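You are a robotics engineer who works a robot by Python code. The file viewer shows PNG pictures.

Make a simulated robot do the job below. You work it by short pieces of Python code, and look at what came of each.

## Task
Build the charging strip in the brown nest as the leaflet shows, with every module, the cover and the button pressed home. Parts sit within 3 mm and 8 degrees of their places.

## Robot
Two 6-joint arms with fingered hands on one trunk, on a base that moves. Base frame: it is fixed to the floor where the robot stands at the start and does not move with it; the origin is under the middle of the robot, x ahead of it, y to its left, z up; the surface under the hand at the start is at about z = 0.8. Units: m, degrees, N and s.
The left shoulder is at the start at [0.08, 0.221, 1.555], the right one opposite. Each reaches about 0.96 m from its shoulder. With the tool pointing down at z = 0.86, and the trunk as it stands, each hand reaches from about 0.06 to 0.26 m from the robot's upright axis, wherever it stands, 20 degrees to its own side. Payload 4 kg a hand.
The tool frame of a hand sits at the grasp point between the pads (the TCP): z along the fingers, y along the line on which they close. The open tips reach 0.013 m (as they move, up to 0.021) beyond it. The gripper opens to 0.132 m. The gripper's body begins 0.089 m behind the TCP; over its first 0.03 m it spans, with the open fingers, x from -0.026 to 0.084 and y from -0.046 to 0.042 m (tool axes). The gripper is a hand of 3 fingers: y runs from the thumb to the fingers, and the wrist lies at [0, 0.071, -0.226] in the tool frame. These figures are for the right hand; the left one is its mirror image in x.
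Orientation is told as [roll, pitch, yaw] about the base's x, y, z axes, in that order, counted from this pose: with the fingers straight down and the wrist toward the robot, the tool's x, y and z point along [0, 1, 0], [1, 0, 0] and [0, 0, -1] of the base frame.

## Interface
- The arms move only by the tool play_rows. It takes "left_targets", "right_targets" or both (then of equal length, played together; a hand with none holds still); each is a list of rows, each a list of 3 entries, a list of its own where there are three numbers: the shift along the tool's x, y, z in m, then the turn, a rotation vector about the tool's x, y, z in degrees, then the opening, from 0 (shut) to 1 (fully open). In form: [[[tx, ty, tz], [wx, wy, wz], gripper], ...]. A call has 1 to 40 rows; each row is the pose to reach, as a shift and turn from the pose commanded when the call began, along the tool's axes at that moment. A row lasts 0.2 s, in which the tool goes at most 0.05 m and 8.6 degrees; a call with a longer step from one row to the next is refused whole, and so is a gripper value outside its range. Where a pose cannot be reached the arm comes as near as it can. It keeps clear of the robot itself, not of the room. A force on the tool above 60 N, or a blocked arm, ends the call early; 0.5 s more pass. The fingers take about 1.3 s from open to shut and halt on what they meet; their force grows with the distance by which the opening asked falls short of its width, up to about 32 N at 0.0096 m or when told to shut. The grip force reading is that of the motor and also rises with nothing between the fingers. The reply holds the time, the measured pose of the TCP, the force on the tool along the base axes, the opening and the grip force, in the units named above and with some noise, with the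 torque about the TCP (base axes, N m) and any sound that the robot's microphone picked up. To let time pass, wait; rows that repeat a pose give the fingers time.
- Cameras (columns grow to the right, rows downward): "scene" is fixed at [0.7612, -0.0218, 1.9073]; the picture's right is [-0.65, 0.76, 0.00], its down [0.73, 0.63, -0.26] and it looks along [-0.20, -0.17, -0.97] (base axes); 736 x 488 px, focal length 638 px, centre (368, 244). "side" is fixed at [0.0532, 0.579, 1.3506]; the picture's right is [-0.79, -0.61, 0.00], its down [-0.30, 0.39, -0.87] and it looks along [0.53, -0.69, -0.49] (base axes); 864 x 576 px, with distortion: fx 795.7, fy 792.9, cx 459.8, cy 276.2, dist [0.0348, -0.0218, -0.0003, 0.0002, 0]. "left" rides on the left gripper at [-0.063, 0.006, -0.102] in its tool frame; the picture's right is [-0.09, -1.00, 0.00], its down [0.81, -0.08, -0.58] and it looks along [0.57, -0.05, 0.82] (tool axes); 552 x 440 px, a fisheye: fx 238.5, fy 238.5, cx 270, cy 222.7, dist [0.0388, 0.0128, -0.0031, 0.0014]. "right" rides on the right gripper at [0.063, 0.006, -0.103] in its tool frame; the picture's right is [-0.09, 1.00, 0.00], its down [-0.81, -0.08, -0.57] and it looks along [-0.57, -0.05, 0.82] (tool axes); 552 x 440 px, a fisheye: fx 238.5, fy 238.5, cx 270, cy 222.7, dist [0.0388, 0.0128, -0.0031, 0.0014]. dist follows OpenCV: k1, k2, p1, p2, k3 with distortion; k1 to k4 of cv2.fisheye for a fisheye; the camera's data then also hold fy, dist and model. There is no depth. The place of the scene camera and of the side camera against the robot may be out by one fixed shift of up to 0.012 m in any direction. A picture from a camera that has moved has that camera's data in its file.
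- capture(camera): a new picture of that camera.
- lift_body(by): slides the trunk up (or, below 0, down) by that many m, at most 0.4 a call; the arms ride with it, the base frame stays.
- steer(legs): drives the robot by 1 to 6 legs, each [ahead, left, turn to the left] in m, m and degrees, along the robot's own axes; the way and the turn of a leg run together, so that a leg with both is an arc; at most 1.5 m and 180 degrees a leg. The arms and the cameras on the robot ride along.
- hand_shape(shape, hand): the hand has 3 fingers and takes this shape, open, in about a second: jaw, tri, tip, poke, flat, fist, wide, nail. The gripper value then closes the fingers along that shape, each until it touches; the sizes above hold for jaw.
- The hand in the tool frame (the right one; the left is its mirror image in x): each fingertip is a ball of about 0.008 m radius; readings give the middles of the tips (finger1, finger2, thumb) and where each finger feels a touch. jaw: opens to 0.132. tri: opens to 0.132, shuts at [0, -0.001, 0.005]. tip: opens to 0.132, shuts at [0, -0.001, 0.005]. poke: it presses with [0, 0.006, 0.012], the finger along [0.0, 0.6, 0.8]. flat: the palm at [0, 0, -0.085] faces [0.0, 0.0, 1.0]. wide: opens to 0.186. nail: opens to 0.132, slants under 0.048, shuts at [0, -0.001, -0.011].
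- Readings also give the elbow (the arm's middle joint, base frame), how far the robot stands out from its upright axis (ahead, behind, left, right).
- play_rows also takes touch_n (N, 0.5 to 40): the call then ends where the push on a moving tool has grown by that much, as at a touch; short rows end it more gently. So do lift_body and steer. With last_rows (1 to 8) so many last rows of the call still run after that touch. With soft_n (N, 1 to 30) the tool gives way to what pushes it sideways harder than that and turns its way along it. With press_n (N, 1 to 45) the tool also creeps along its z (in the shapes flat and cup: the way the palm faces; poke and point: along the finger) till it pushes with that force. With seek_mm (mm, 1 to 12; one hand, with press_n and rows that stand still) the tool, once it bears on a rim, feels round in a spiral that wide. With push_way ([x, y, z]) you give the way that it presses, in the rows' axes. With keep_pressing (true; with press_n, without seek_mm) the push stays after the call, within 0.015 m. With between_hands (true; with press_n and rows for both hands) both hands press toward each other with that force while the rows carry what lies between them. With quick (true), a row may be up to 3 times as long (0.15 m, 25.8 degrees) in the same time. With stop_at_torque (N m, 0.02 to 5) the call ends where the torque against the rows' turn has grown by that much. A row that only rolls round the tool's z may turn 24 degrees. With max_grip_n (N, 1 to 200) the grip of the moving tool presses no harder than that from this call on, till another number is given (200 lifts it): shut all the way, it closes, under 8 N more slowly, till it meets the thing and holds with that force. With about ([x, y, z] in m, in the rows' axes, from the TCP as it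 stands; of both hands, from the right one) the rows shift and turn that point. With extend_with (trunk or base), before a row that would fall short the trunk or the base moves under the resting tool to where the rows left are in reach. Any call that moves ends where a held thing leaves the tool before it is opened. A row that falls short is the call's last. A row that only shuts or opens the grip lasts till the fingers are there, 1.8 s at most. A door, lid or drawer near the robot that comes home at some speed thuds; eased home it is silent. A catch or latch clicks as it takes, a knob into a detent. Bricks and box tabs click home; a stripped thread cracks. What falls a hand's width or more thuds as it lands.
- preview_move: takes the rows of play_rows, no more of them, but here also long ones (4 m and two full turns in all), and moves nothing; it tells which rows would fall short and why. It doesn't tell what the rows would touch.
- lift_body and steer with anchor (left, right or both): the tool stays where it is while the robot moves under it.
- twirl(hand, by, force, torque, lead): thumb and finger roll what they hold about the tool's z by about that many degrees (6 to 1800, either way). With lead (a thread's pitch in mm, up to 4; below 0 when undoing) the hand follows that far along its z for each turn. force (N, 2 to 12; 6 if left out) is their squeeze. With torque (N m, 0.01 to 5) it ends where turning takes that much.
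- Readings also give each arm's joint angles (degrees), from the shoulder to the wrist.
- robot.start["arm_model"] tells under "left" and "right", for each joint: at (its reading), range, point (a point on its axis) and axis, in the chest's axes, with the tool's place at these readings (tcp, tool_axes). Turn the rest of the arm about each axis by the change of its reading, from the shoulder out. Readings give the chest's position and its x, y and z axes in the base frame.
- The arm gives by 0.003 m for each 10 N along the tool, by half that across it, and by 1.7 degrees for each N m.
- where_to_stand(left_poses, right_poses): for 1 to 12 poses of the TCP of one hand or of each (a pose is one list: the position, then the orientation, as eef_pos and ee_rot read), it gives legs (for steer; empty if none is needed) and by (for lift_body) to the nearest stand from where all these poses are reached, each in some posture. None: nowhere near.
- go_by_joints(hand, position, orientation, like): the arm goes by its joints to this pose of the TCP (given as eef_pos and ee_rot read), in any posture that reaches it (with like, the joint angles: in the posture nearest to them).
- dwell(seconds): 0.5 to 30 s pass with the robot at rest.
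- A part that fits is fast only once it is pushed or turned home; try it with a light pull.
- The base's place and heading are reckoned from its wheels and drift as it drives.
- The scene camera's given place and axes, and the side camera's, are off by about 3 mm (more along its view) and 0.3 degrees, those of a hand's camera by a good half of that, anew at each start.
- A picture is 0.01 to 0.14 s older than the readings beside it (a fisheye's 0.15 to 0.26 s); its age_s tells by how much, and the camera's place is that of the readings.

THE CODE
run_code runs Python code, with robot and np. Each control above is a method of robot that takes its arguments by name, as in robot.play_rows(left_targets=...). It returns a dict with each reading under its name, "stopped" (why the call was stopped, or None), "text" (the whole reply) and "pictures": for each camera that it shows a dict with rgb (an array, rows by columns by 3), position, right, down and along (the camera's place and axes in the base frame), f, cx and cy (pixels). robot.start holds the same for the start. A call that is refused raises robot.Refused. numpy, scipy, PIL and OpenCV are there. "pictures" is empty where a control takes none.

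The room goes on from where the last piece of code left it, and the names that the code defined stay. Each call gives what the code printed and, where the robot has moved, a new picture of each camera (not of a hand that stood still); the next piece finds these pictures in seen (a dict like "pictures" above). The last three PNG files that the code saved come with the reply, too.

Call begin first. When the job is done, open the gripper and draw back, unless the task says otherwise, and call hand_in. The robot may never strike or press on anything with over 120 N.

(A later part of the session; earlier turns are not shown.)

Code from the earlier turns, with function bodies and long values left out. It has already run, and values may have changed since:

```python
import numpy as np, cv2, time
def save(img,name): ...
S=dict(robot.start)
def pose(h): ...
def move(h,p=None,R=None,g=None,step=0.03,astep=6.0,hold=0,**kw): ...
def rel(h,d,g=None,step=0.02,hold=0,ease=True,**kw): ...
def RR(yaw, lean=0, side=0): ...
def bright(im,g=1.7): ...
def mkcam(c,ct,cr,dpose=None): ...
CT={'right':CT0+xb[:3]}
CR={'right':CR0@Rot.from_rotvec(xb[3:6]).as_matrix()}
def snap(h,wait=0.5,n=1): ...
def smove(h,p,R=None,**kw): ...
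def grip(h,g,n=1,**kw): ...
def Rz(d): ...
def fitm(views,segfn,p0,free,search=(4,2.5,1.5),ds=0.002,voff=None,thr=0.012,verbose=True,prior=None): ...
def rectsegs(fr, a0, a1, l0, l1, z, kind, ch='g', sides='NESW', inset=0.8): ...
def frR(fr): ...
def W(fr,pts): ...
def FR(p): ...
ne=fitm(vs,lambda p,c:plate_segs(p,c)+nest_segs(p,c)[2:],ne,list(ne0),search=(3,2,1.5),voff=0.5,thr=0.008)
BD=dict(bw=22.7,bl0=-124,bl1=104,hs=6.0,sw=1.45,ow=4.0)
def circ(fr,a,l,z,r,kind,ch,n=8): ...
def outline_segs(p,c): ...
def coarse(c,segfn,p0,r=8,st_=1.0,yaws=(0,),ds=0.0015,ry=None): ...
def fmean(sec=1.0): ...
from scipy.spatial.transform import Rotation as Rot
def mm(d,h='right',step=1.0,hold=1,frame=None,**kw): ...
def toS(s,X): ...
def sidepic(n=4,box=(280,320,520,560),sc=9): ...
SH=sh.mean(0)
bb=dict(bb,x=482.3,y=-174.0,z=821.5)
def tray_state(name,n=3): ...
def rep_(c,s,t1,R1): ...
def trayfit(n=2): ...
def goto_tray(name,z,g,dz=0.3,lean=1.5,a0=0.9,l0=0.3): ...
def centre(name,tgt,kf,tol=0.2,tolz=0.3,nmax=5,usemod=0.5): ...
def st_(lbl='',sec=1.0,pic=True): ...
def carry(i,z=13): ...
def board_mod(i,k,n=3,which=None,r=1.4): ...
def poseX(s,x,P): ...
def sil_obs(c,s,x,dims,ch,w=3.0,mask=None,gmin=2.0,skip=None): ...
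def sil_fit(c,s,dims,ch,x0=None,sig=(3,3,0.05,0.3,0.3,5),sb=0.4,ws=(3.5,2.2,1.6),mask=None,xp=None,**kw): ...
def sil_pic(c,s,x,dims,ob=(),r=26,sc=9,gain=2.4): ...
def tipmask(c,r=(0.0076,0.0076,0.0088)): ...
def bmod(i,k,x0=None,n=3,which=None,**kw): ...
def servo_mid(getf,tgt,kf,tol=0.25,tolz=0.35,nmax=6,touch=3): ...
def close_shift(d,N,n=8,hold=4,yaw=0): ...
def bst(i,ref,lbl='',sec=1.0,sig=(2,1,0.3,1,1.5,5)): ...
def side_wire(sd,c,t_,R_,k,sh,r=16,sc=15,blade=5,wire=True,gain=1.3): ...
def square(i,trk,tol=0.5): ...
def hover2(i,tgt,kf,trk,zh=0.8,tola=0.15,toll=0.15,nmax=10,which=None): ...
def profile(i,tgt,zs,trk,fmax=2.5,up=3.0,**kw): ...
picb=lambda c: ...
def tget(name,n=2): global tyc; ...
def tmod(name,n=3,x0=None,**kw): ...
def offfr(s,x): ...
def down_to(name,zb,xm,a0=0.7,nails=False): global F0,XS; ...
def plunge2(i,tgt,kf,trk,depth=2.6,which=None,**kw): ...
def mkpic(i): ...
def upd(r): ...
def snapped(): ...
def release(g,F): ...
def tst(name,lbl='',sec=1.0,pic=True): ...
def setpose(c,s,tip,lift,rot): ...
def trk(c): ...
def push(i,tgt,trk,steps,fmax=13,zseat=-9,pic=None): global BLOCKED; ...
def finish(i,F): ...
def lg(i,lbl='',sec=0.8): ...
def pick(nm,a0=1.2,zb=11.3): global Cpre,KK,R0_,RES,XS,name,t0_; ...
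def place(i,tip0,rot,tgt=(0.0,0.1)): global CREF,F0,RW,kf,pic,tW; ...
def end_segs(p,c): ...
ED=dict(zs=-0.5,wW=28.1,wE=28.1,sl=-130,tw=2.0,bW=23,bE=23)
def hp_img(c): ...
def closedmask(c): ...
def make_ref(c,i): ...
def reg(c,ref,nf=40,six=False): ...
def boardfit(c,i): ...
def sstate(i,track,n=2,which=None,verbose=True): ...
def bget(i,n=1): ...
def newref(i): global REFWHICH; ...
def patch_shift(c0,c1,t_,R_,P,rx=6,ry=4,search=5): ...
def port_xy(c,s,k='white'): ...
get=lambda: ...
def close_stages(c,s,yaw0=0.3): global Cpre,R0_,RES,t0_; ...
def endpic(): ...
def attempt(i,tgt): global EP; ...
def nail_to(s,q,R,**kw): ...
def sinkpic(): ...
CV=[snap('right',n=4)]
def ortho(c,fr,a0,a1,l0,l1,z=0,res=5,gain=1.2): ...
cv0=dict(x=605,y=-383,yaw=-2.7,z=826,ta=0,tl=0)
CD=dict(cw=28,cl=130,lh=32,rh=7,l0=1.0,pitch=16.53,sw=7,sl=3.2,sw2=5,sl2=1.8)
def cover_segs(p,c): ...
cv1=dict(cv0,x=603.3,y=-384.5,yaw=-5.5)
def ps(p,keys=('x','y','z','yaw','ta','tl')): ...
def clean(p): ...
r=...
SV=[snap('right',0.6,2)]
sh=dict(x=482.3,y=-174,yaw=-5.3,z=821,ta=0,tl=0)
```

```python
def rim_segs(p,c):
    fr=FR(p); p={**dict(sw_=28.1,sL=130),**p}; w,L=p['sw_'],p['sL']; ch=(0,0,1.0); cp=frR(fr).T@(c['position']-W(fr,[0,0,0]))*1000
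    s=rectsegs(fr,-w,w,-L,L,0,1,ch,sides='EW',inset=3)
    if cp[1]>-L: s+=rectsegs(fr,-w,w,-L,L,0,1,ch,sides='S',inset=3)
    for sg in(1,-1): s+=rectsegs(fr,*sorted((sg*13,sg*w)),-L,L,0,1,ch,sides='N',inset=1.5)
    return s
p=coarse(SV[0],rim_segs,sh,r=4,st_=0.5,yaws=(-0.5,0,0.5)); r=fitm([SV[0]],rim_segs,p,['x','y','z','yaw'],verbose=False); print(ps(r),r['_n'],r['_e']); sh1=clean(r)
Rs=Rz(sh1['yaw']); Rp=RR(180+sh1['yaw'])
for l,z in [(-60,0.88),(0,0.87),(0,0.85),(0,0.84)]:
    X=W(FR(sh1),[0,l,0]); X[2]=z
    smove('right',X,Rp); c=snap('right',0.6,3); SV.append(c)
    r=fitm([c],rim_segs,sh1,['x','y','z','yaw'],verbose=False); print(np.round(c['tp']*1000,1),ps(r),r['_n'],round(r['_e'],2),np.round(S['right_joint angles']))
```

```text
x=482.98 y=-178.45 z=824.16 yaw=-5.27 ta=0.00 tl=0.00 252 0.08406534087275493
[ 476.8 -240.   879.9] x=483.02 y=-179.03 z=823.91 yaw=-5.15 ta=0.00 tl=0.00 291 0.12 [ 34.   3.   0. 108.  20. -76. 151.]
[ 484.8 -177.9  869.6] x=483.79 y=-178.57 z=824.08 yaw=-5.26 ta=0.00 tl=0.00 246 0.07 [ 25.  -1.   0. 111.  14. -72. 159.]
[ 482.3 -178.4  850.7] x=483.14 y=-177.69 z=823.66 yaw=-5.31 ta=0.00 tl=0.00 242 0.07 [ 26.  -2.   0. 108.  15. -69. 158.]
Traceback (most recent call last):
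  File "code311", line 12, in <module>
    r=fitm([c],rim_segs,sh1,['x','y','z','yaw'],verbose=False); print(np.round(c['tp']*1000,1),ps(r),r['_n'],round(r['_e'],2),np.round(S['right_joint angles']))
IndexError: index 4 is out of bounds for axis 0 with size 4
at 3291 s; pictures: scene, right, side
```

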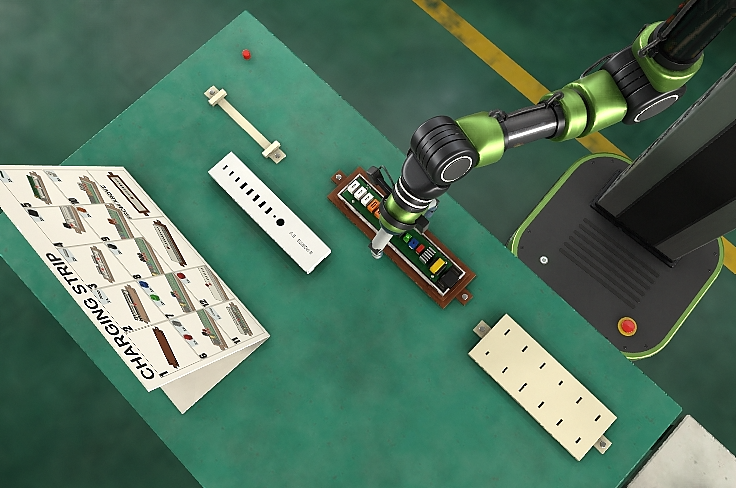

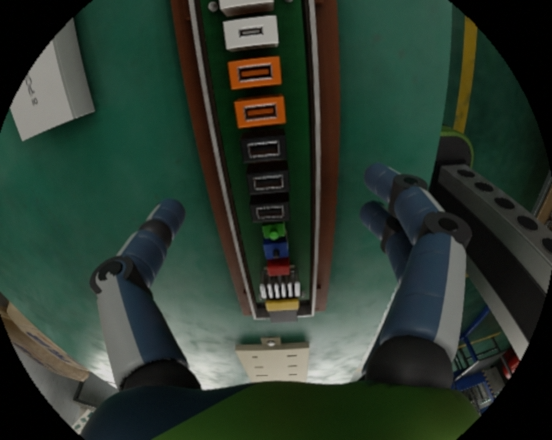

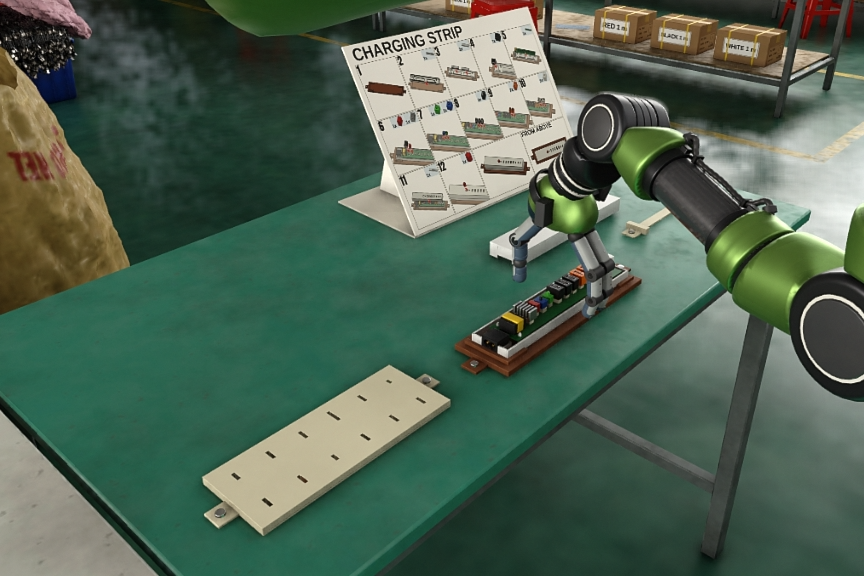

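```python
b_=dict(bb,x=483,y=-178.5)
for c in SV:
    out=[np.round(c['tp']*1000,1)]
    for fn,free in ((end_segs,['x','y','z','yaw']),(outline_segs,['x','z','yaw'])):
        try:
            r=fitm([c],fn,b_,free,verbose=False); out.append(ps(r,('x','y','z','yaw'))+' n%d e%.2f'%(r['_n'],r['_e']))
        except Exception as e: out.append('ERR %s'%e)
    print(*out,sep=' | ')
r=fitm(SV[:4],rim_segs,dict(sh1,sw_=28.1,sL=130),['x','y','z','yaw','sw_','sL'],verbose=True)
save(np.hstack([ortho(c,FR(sh1),-50,50,-145,145,z=0,res=4,gain=1.5) for c in SV[1:]]),'a.png')
print(S['chest position'] if 'chest position' in S else [k for k in S])
```

```text
[ 481.7 -174.6  906.7] | x=483.02 y=-178.38 z=822.83 yaw=-5.20 n349 e0.37 | x=482.47 y=-178.50 z=839.80 yaw=-5.26 n212 e0.17
[ 476.8 -240.   879.9] | x=483.08 y=-179.24 z=822.56 yaw=-5.12 n265 e0.36 | x=482.64 y=-178.50 z=837.35 yaw=-5.15 n249 e0.13
[ 484.8 -177.9  869.6] | x=484.02 y=-175.93 z=823.29 yaw=-5.19 n330 e0.40 | x=483.38 y=-178.50 z=838.02 yaw=-5.35 n184 e0.16
[ 482.3 -178.4  850.7] | x=483.17 y=-177.61 z=823.06 yaw=-5.29 n315 e0.47 | x=481.62 y=-178.50 z=836.60 yaw=-6.26 n142 e0.49
[ 481.1 -178.3  839.2] | x=481.32 y=-181.65 z=822.83 yaw=-5.29 n307 e0.45 | x=483.08 y=-178.50 z=826.94 yaw=-5.20 n169 e0.15
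{'x': 483.37, 'y': -177.17, 'z': 821.49, 'yaw': -5.26, 'sw_': 28.53, 'sL': 131.97} n [254, 293, 248, 244] med 0.23 
[0.0115, 0.2156, 1.391]
at 3291 s; pictures: a.png
```

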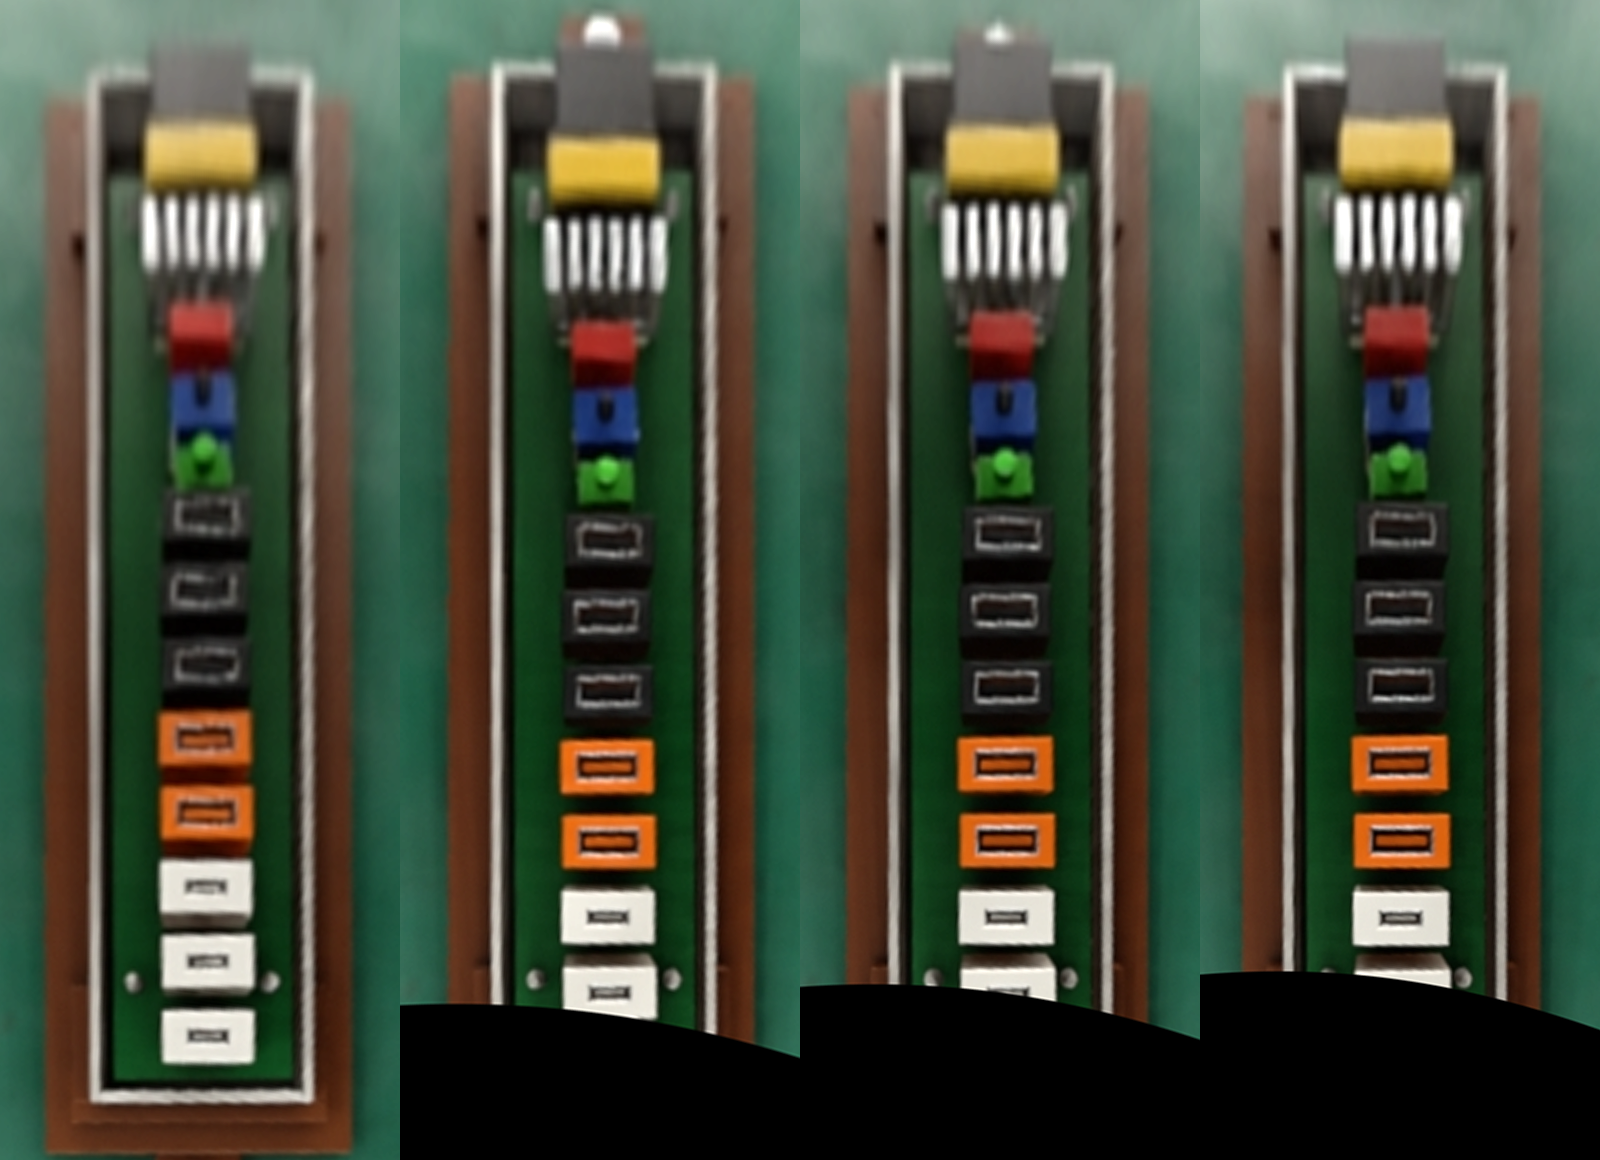

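```python
sh2=dict(x=483.2,y=-178.6,z=821.5,yaw=-5.26,ta=0,tl=0)
def tipsT(h='right'):
    p,R=pose(h); return (np.array(S[h+'_fingertips'])-p)@R*1000
# reference frames with many pose readings
def snapN(h,n=4):
    P=[]
    for i in range(3): upd(robot.dwell(seconds=0.5)); P.append(pose(h)[0])
    c=snap(h,0.5,n); P.append(c['tp']); c['tp']=np.mean(P,0); c['Pn']=np.std(P,0)*1000
    return mkcam(c,CT[h],CR[h])
REFC=[snapN('right',6)]; print(np.round(REFC[-1]['tp']*1000,2),np.round(REFC[-1]['Pn'],2))
mm([0,0,12],step=4); REFC.append(snapN('right',6)); print(np.round(REFC[-1]['tp']*1000,2),np.round(REFC[-1]['Pn'],2))
rel('right',[0,0,0.05])
cv2_=dict(x=601.3,y=-384.6,z=826.5,yaw=-5.42,ta=0,tl=0)
smove('right',np.array([0.6013,-0.3846,0.90]),RR(180-5.42))
for g in (0.75,0.55,0.42): grip('right',g); print(g,S['right_opening'],np.round(tipsT(),1).tolist())
grip('right',0.65)
```

```text
[ 481.2 -178.3  839.3] [0. 0. 0.]
[ 482.9 -179.3  850.6] [0. 0. 0.]
0.75 0.0992 [[-380.3, 630.1, 896.0], [-378.8, 653.5, 896.3], [-264.8, 630.4, 897.0]]
0.55 0.0729 [[-366.8, 629.4, 895.0], [-365.3, 654.3, 894.3], [-277.0, 633.8, 896.1]]
0.42 0.0544 [[-358.6, 628.8, 894.7], [-355.9, 652.6, 893.9], [-287.0, 634.4, 895.2]]
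at 3304 s; pictures: scene, right, side
```

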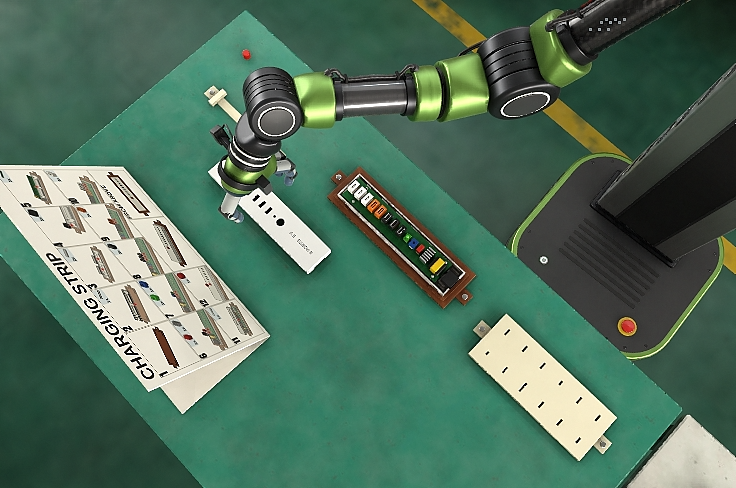

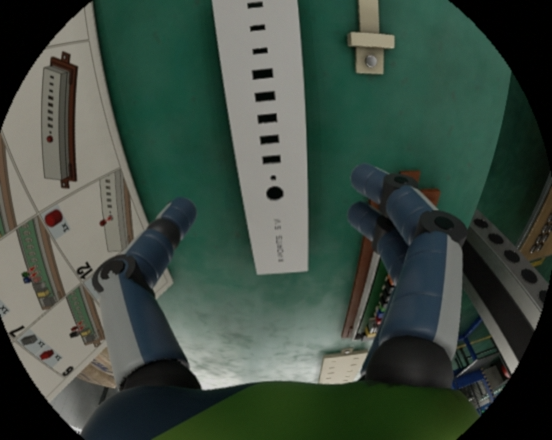

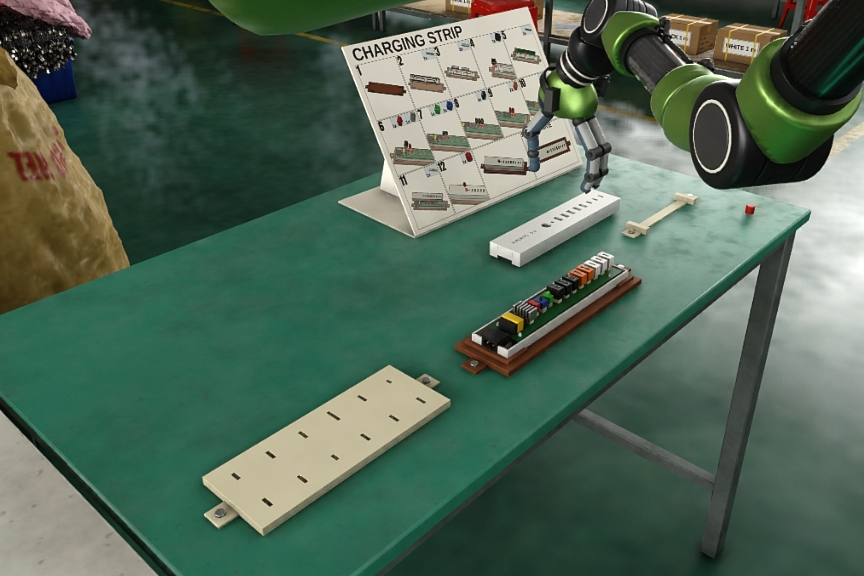

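```python
F0=fmean()
smove('right',np.array([0.6013,-0.3846,0.85]),RR(180-5.42))
c=snap('right',0.5,2); r=fitm([c],cover_segs,cv2_,['x','y','z','yaw'],verbose=False); print(ps(r),r['_n'],round(r['_e'],2)); cv3=clean(r)
move('right',np.array([cv3['x']/1000,cv3['y']/1000,0.8205]),RR(180+cv3['yaw']),step=0.004,touch_n=3)
c=snap('right',0.5,3); r=fitm([c],cover_segs,cv3,['x','y','z','yaw'],verbose=False); print(ps(r),r['_n'],round(r['_e'],2))
r6=fitm([c],cover_segs,cv3,['x','y','z','yaw','ta','tl'],verbose=False); print(ps(r6),r6['_n'],round(r6['_e'],2))
CG0=c; cv4=clean(r)
print('TCP in cover frame',np.round(toS(cv4,c['tp']),2),'tool yaw',np.round(Rot.from_matrix(c['tR']@RR(180).T).as_rotvec(degrees=True),2),np.round(fmean()-F0,2))
```

```text
x=600.75 y=-384.97 z=825.45 yaw=-5.31 ta=0.00 tl=0.00 386 0.14
x=601.72 y=-384.57 z=826.78 yaw=-5.38 ta=0.00 tl=0.00 343 0.11
x=601.72 y=-384.56 z=826.81 yaw=-5.38 ta=-0.09 tl=-0.06 345 0.09
TCP in cover frame [ 0.48  0.01 -5.18] tool yaw [-0.32  0.39 -5.04] [-0.03 -0.01  0.14]
at 3311 s; pictures: scene, right, side
```

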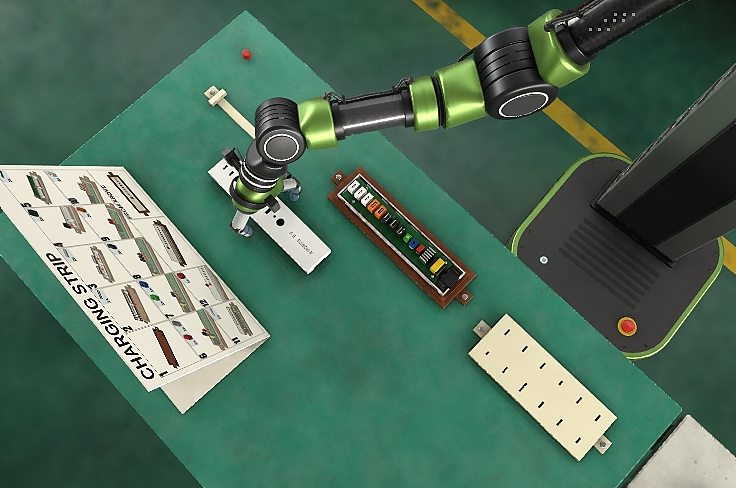

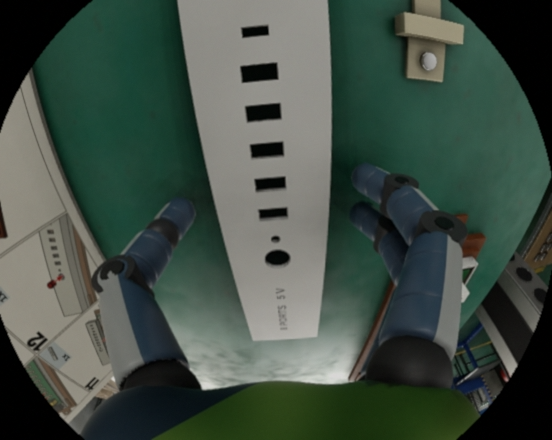

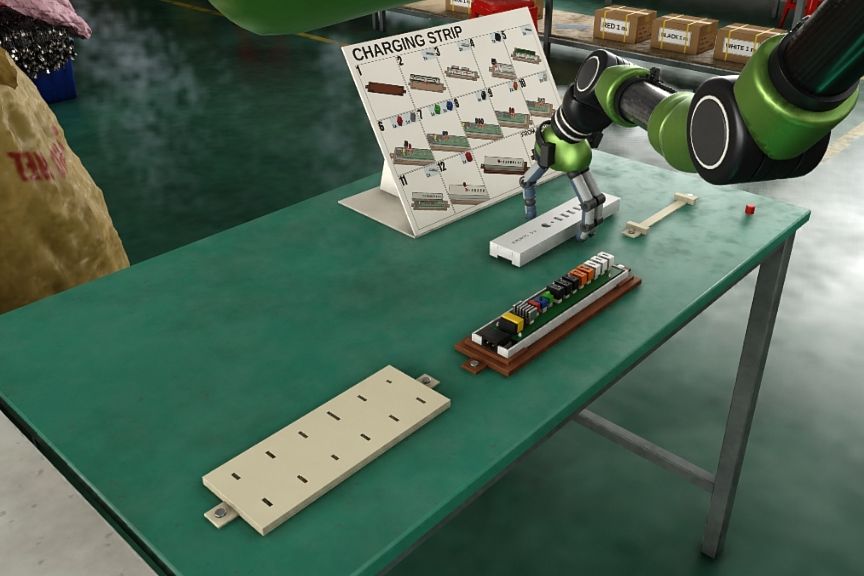

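```python
mm([0,0,-1.5],touch_n=3)
grip('right',0.48); grip('right',0.0,max_grip_n=6); print(S['right_opening'],S['right_grip force'] if 'right_grip force' in S else [k for k in S if 'grip' in k],np.round(fmean()-F0,2))
grip('right',0.0,n=3,max_grip_n=22); print(S['right_opening'],np.round(fmean()-F0,2),{k:S[k] for k in S if 'touch' in k and 'right' in k or 'grip' in k})
def fitcov(c,p0):
    r=fitm([c],cover_segs,p0,['x','y','z','yaw','ta','tl'],verbose=False); r=clean(r)|{'n':r['_n'],'e':r['_e']}
    o=W(FR(r),[0,0,0]); Rw=frR(FR(r)); return r,c['tR'].T@(o-c['tp'])*1000,c['tR'].T@Rw
c=snap('right',0.5,3); r,ct,cR=fitcov(c,cv4); print(ps(r),r['n'],round(r['e'],2),np.round(ct,2),np.round(Rot.from_matrix(RR(180)@cR).as_rotvec(degrees=True),2))
print(np.round(np.array(S['right_fingertips'])*1000,1).tolist())
```

```text
0.052 [] [-0.23  0.46  0.36]
0.051 [-0.57  0.1   0.35] {'right_touch': [[0.0123, 0.0284, 0.0058], [-0.0112, 0.0279, 0.0052], [0.0004, -0.028, 0.0035]]}
x=601.14 y=-384.47 z=827.16 yaw=-5.35 ta=-0.10 tl=-0.88 342 0.09 [ 0.77  0.54 -6.65] [ 0.32 -1.23 -0.32]
[[11.4, 33.0, 5.3], [-12.1, 34.1, 4.4], [-0.4, -32.8, 3.7]]
at 3319 s; pictures: scene, right, side
```

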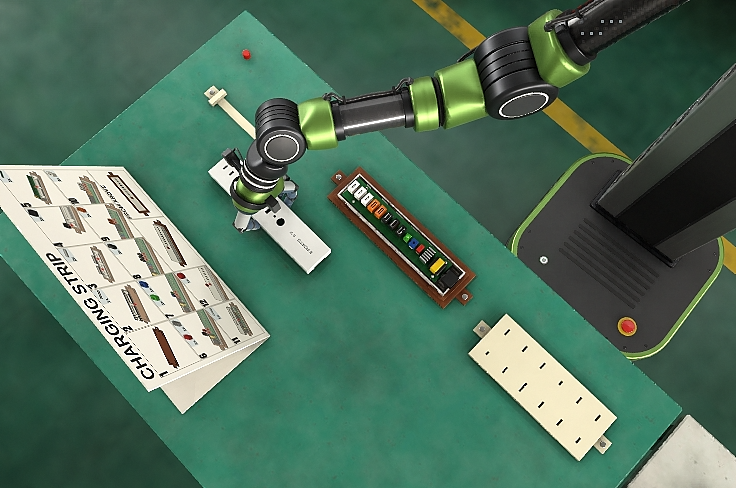

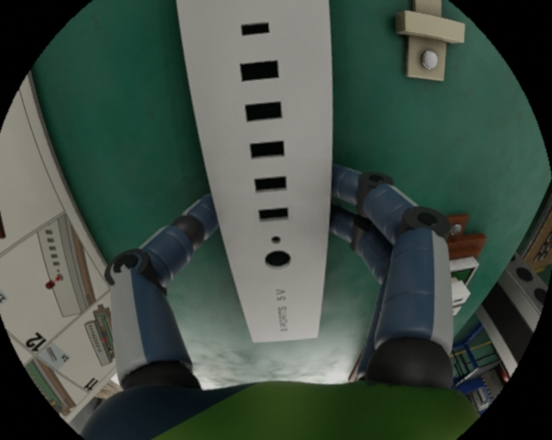

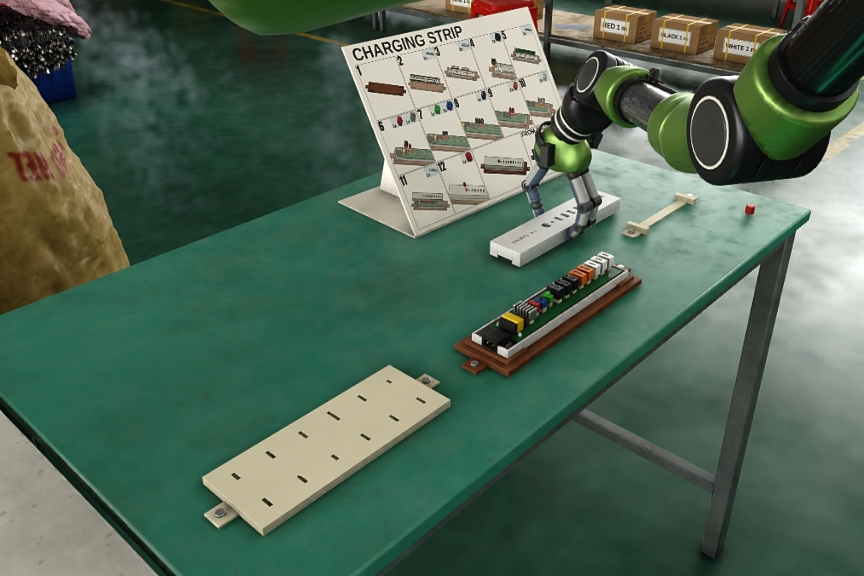

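```python
def inh(c,ct,cR):
    o=c['tp']*1000+c['tR']@ct; Rw=c['tR']@cR
    yaw=np.degrees(np.arctan2(Rw[1,0],Rw[0,0])); e=Rot.from_matrix(Rz(-yaw)@Rw).as_euler('xyz',degrees=True)
    return dict(x=o[0],y=o[1],z=o[2],yaw=yaw+e[2],ta=e[0],tl=e[1])
def covmeas(n=3,pr=True):
    global ct,cR
    c=snap('right',0.5,n); r,ct,cR=fitcov(c,inh(c,ct,cR))
    if pr: print(ps(r),'n%d e%.2f'%(r['n'],r['e']),'in hand',np.round(ct,2),np.round(Rot.from_matrix(RR(180)@cR).as_rotvec(degrees=True),2))
    return c,r
mm([0,0,10],step=2); c,r=covmeas(); print(np.round(fmean()-F0,2))
rel('right',[0,0,0.06],step=0.012); c,r=covmeas(); print(np.round(fmean()-F0,2))
```

```text
x=600.53 y=-384.03 z=836.62 yaw=-5.34 ta=0.20 tl=-0.86 n344 e0.09 in hand [ 0.81  0.55 -6.61] [ 0.54 -1.25 -0.32]
[-0.24  0.24 -0.87]
x=600.43 y=-384.21 z=896.60 yaw=-5.34 ta=0.10 tl=-0.99 n347 e0.09 in hand [ 0.9   0.53 -6.59] [ 0.45 -1.24 -0.31]
[-0.37  0.01 -0.77]
at 3325 s; pictures: scene, right, side
```

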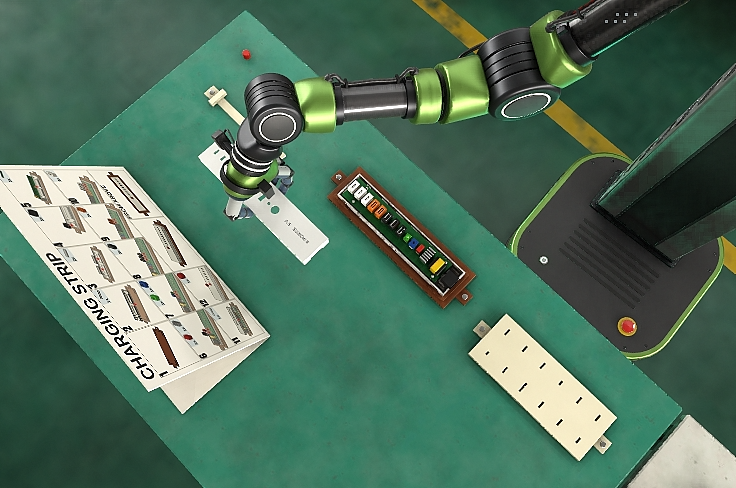

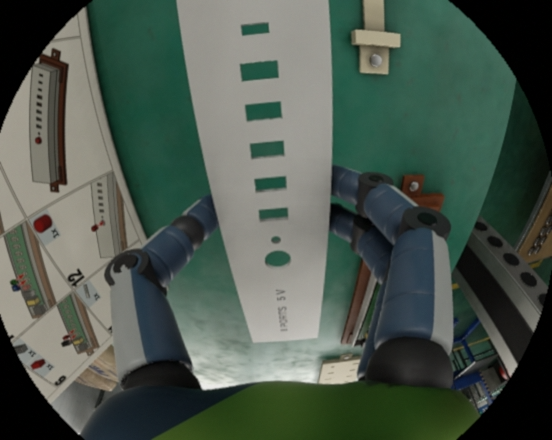

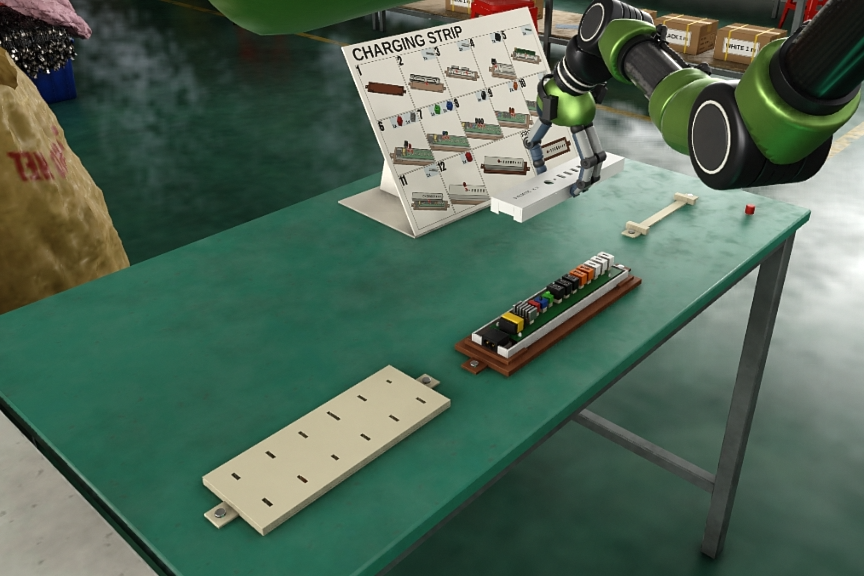

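```python
def tool_for(s):
    Rt=frR(FR(s))@cR.T; return W(FR(s),[0,0,0])-Rt@ct/1000,Rt
p,Rt=tool_for(dict(sh2,z=896)); smove('right',p,Rt,step=0.02); c,r=covmeas()
F1=fmean()
p,Rt=tool_for(dict(sh2,z=879)); move('right',p,Rt,step=0.004,touch_n=2); c,r=covmeas(); print(np.round(fmean()-F1,2))
save(cv2.resize(bright(c['rgb'],1.5)[0:360,130:410],None,fx=3.2,fy=3.2,interpolation=cv2.INTER_CUBIC),'a.png')
save(sidepic(4,(210,390,440,660),6),'b.png')
```

```text
x=484.15 y=-176.97 z=895.92 yaw=-5.38 ta=0.06 tl=0.08 n348 e0.09 in hand [ 0.94  0.42 -6.6 ] [ 0.42 -1.17 -0.3 ]
x=483.15 y=-179.16 z=878.69 yaw=-5.40 ta=0.10 tl=0.00 n345 e0.09 in hand [ 0.82  0.43 -6.58] [ 0.43 -1.3  -0.31]
[ 0.07 -0.02 -0.19]
at 3335 s; pictures: scene, right, side, a.png, b.png
```

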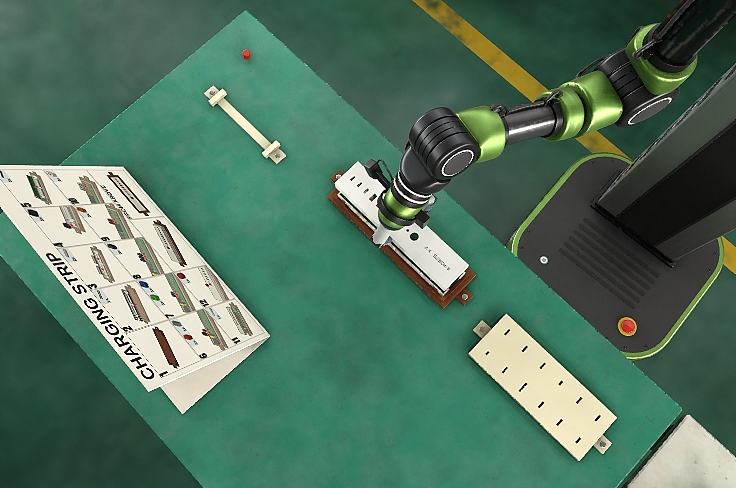

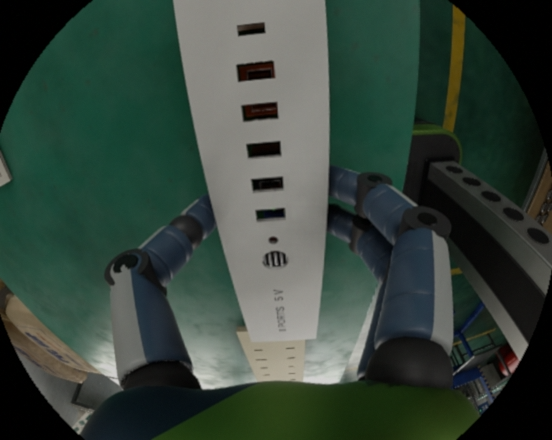

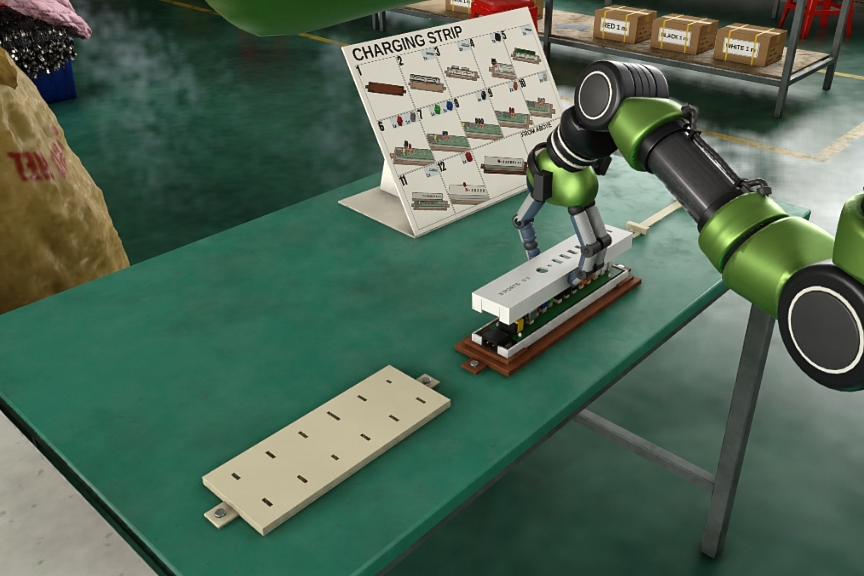

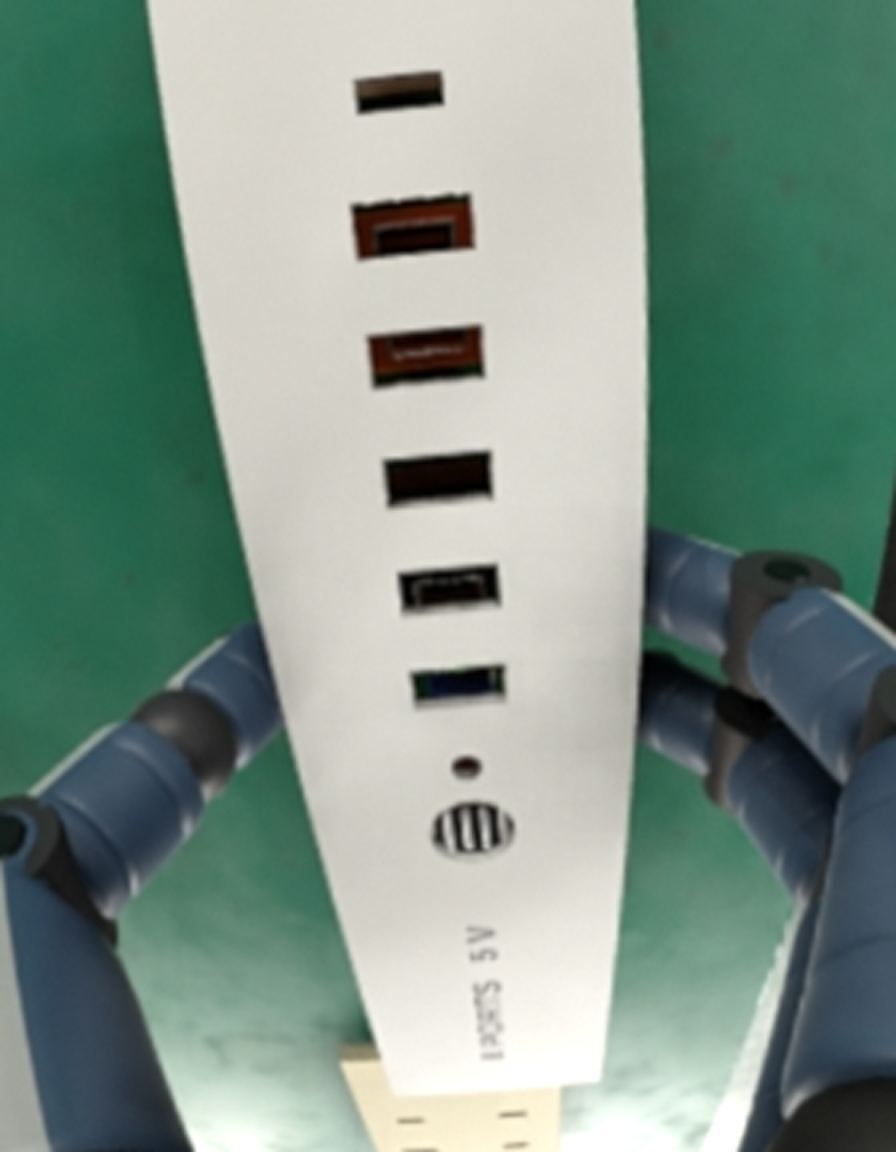

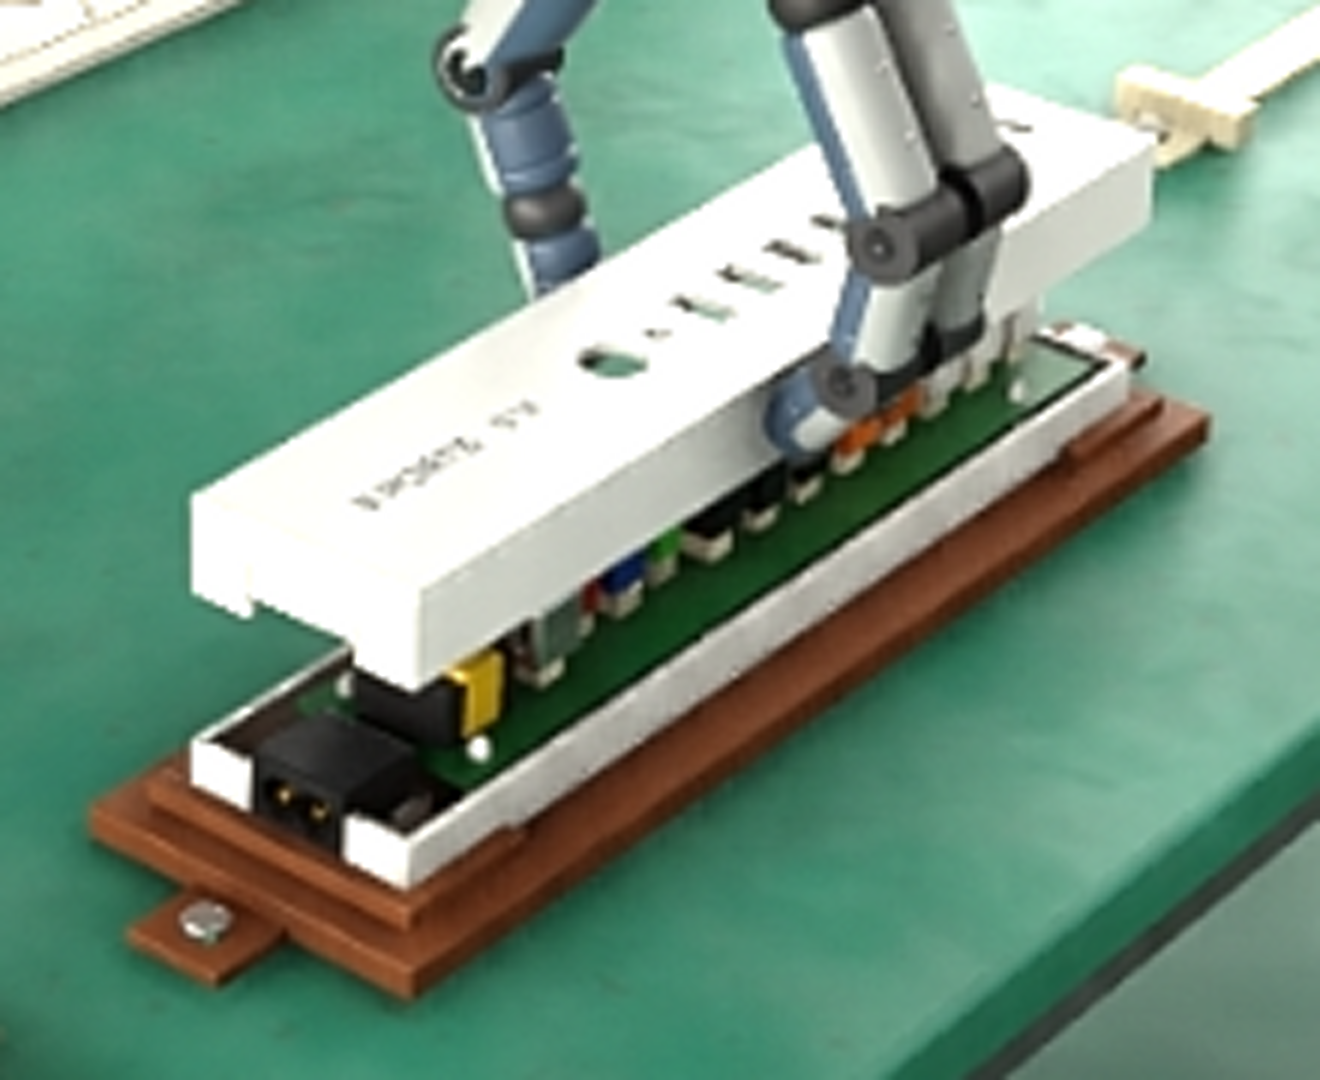

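```python
p,Rt=tool_for(dict(sh2,z=858)); move('right',p,Rt,step=0.003,touch_n=2); c,r=covmeas(6); print(np.round(fmean()-F1,2))
print('cover rel shell',np.round(toS(sh2,W(FR(r),[0,0,0])),2),round(r['yaw']-sh2['yaw'],2))
A=[ortho(x,FR(sh2),-50,50,-100,50,z=zz,res=6,gain=g) for x,zz,g in ((c,19.5,2.2),(REFC[1],19.5,1.5),(c,-14,2.0),(REFC[1],-14,2.0))]
for im in A: cv2.line(im,(300,0),(300,900),(255,255,0),1); [cv2.line(im,(200,int((50-l)*6)),(400,int((50-l)*6)),(0,255,255),1) for l in (-48.63,-65.2,-81.66)]
save(np.hstack(A[:2]),'a.png'); save(np.hstack(A[2:]),'c.png')
save(sidepic(4,(210,390,440,660),6),'b.png')
```

```text
x=484.13 y=-179.79 z=857.94 yaw=-5.48 ta=-0.08 tl=1.23 n343 e0.10 in hand [ 0.76 -0.85 -6.66] [ 0.38 -0.07 -0.31]
[ 0.04 -0.21 -0.36]
cover rel shell [ 1.04 -1.1  36.44] -0.22
at 3339 s; pictures: scene, right, side, a.png, c.png, b.png
```

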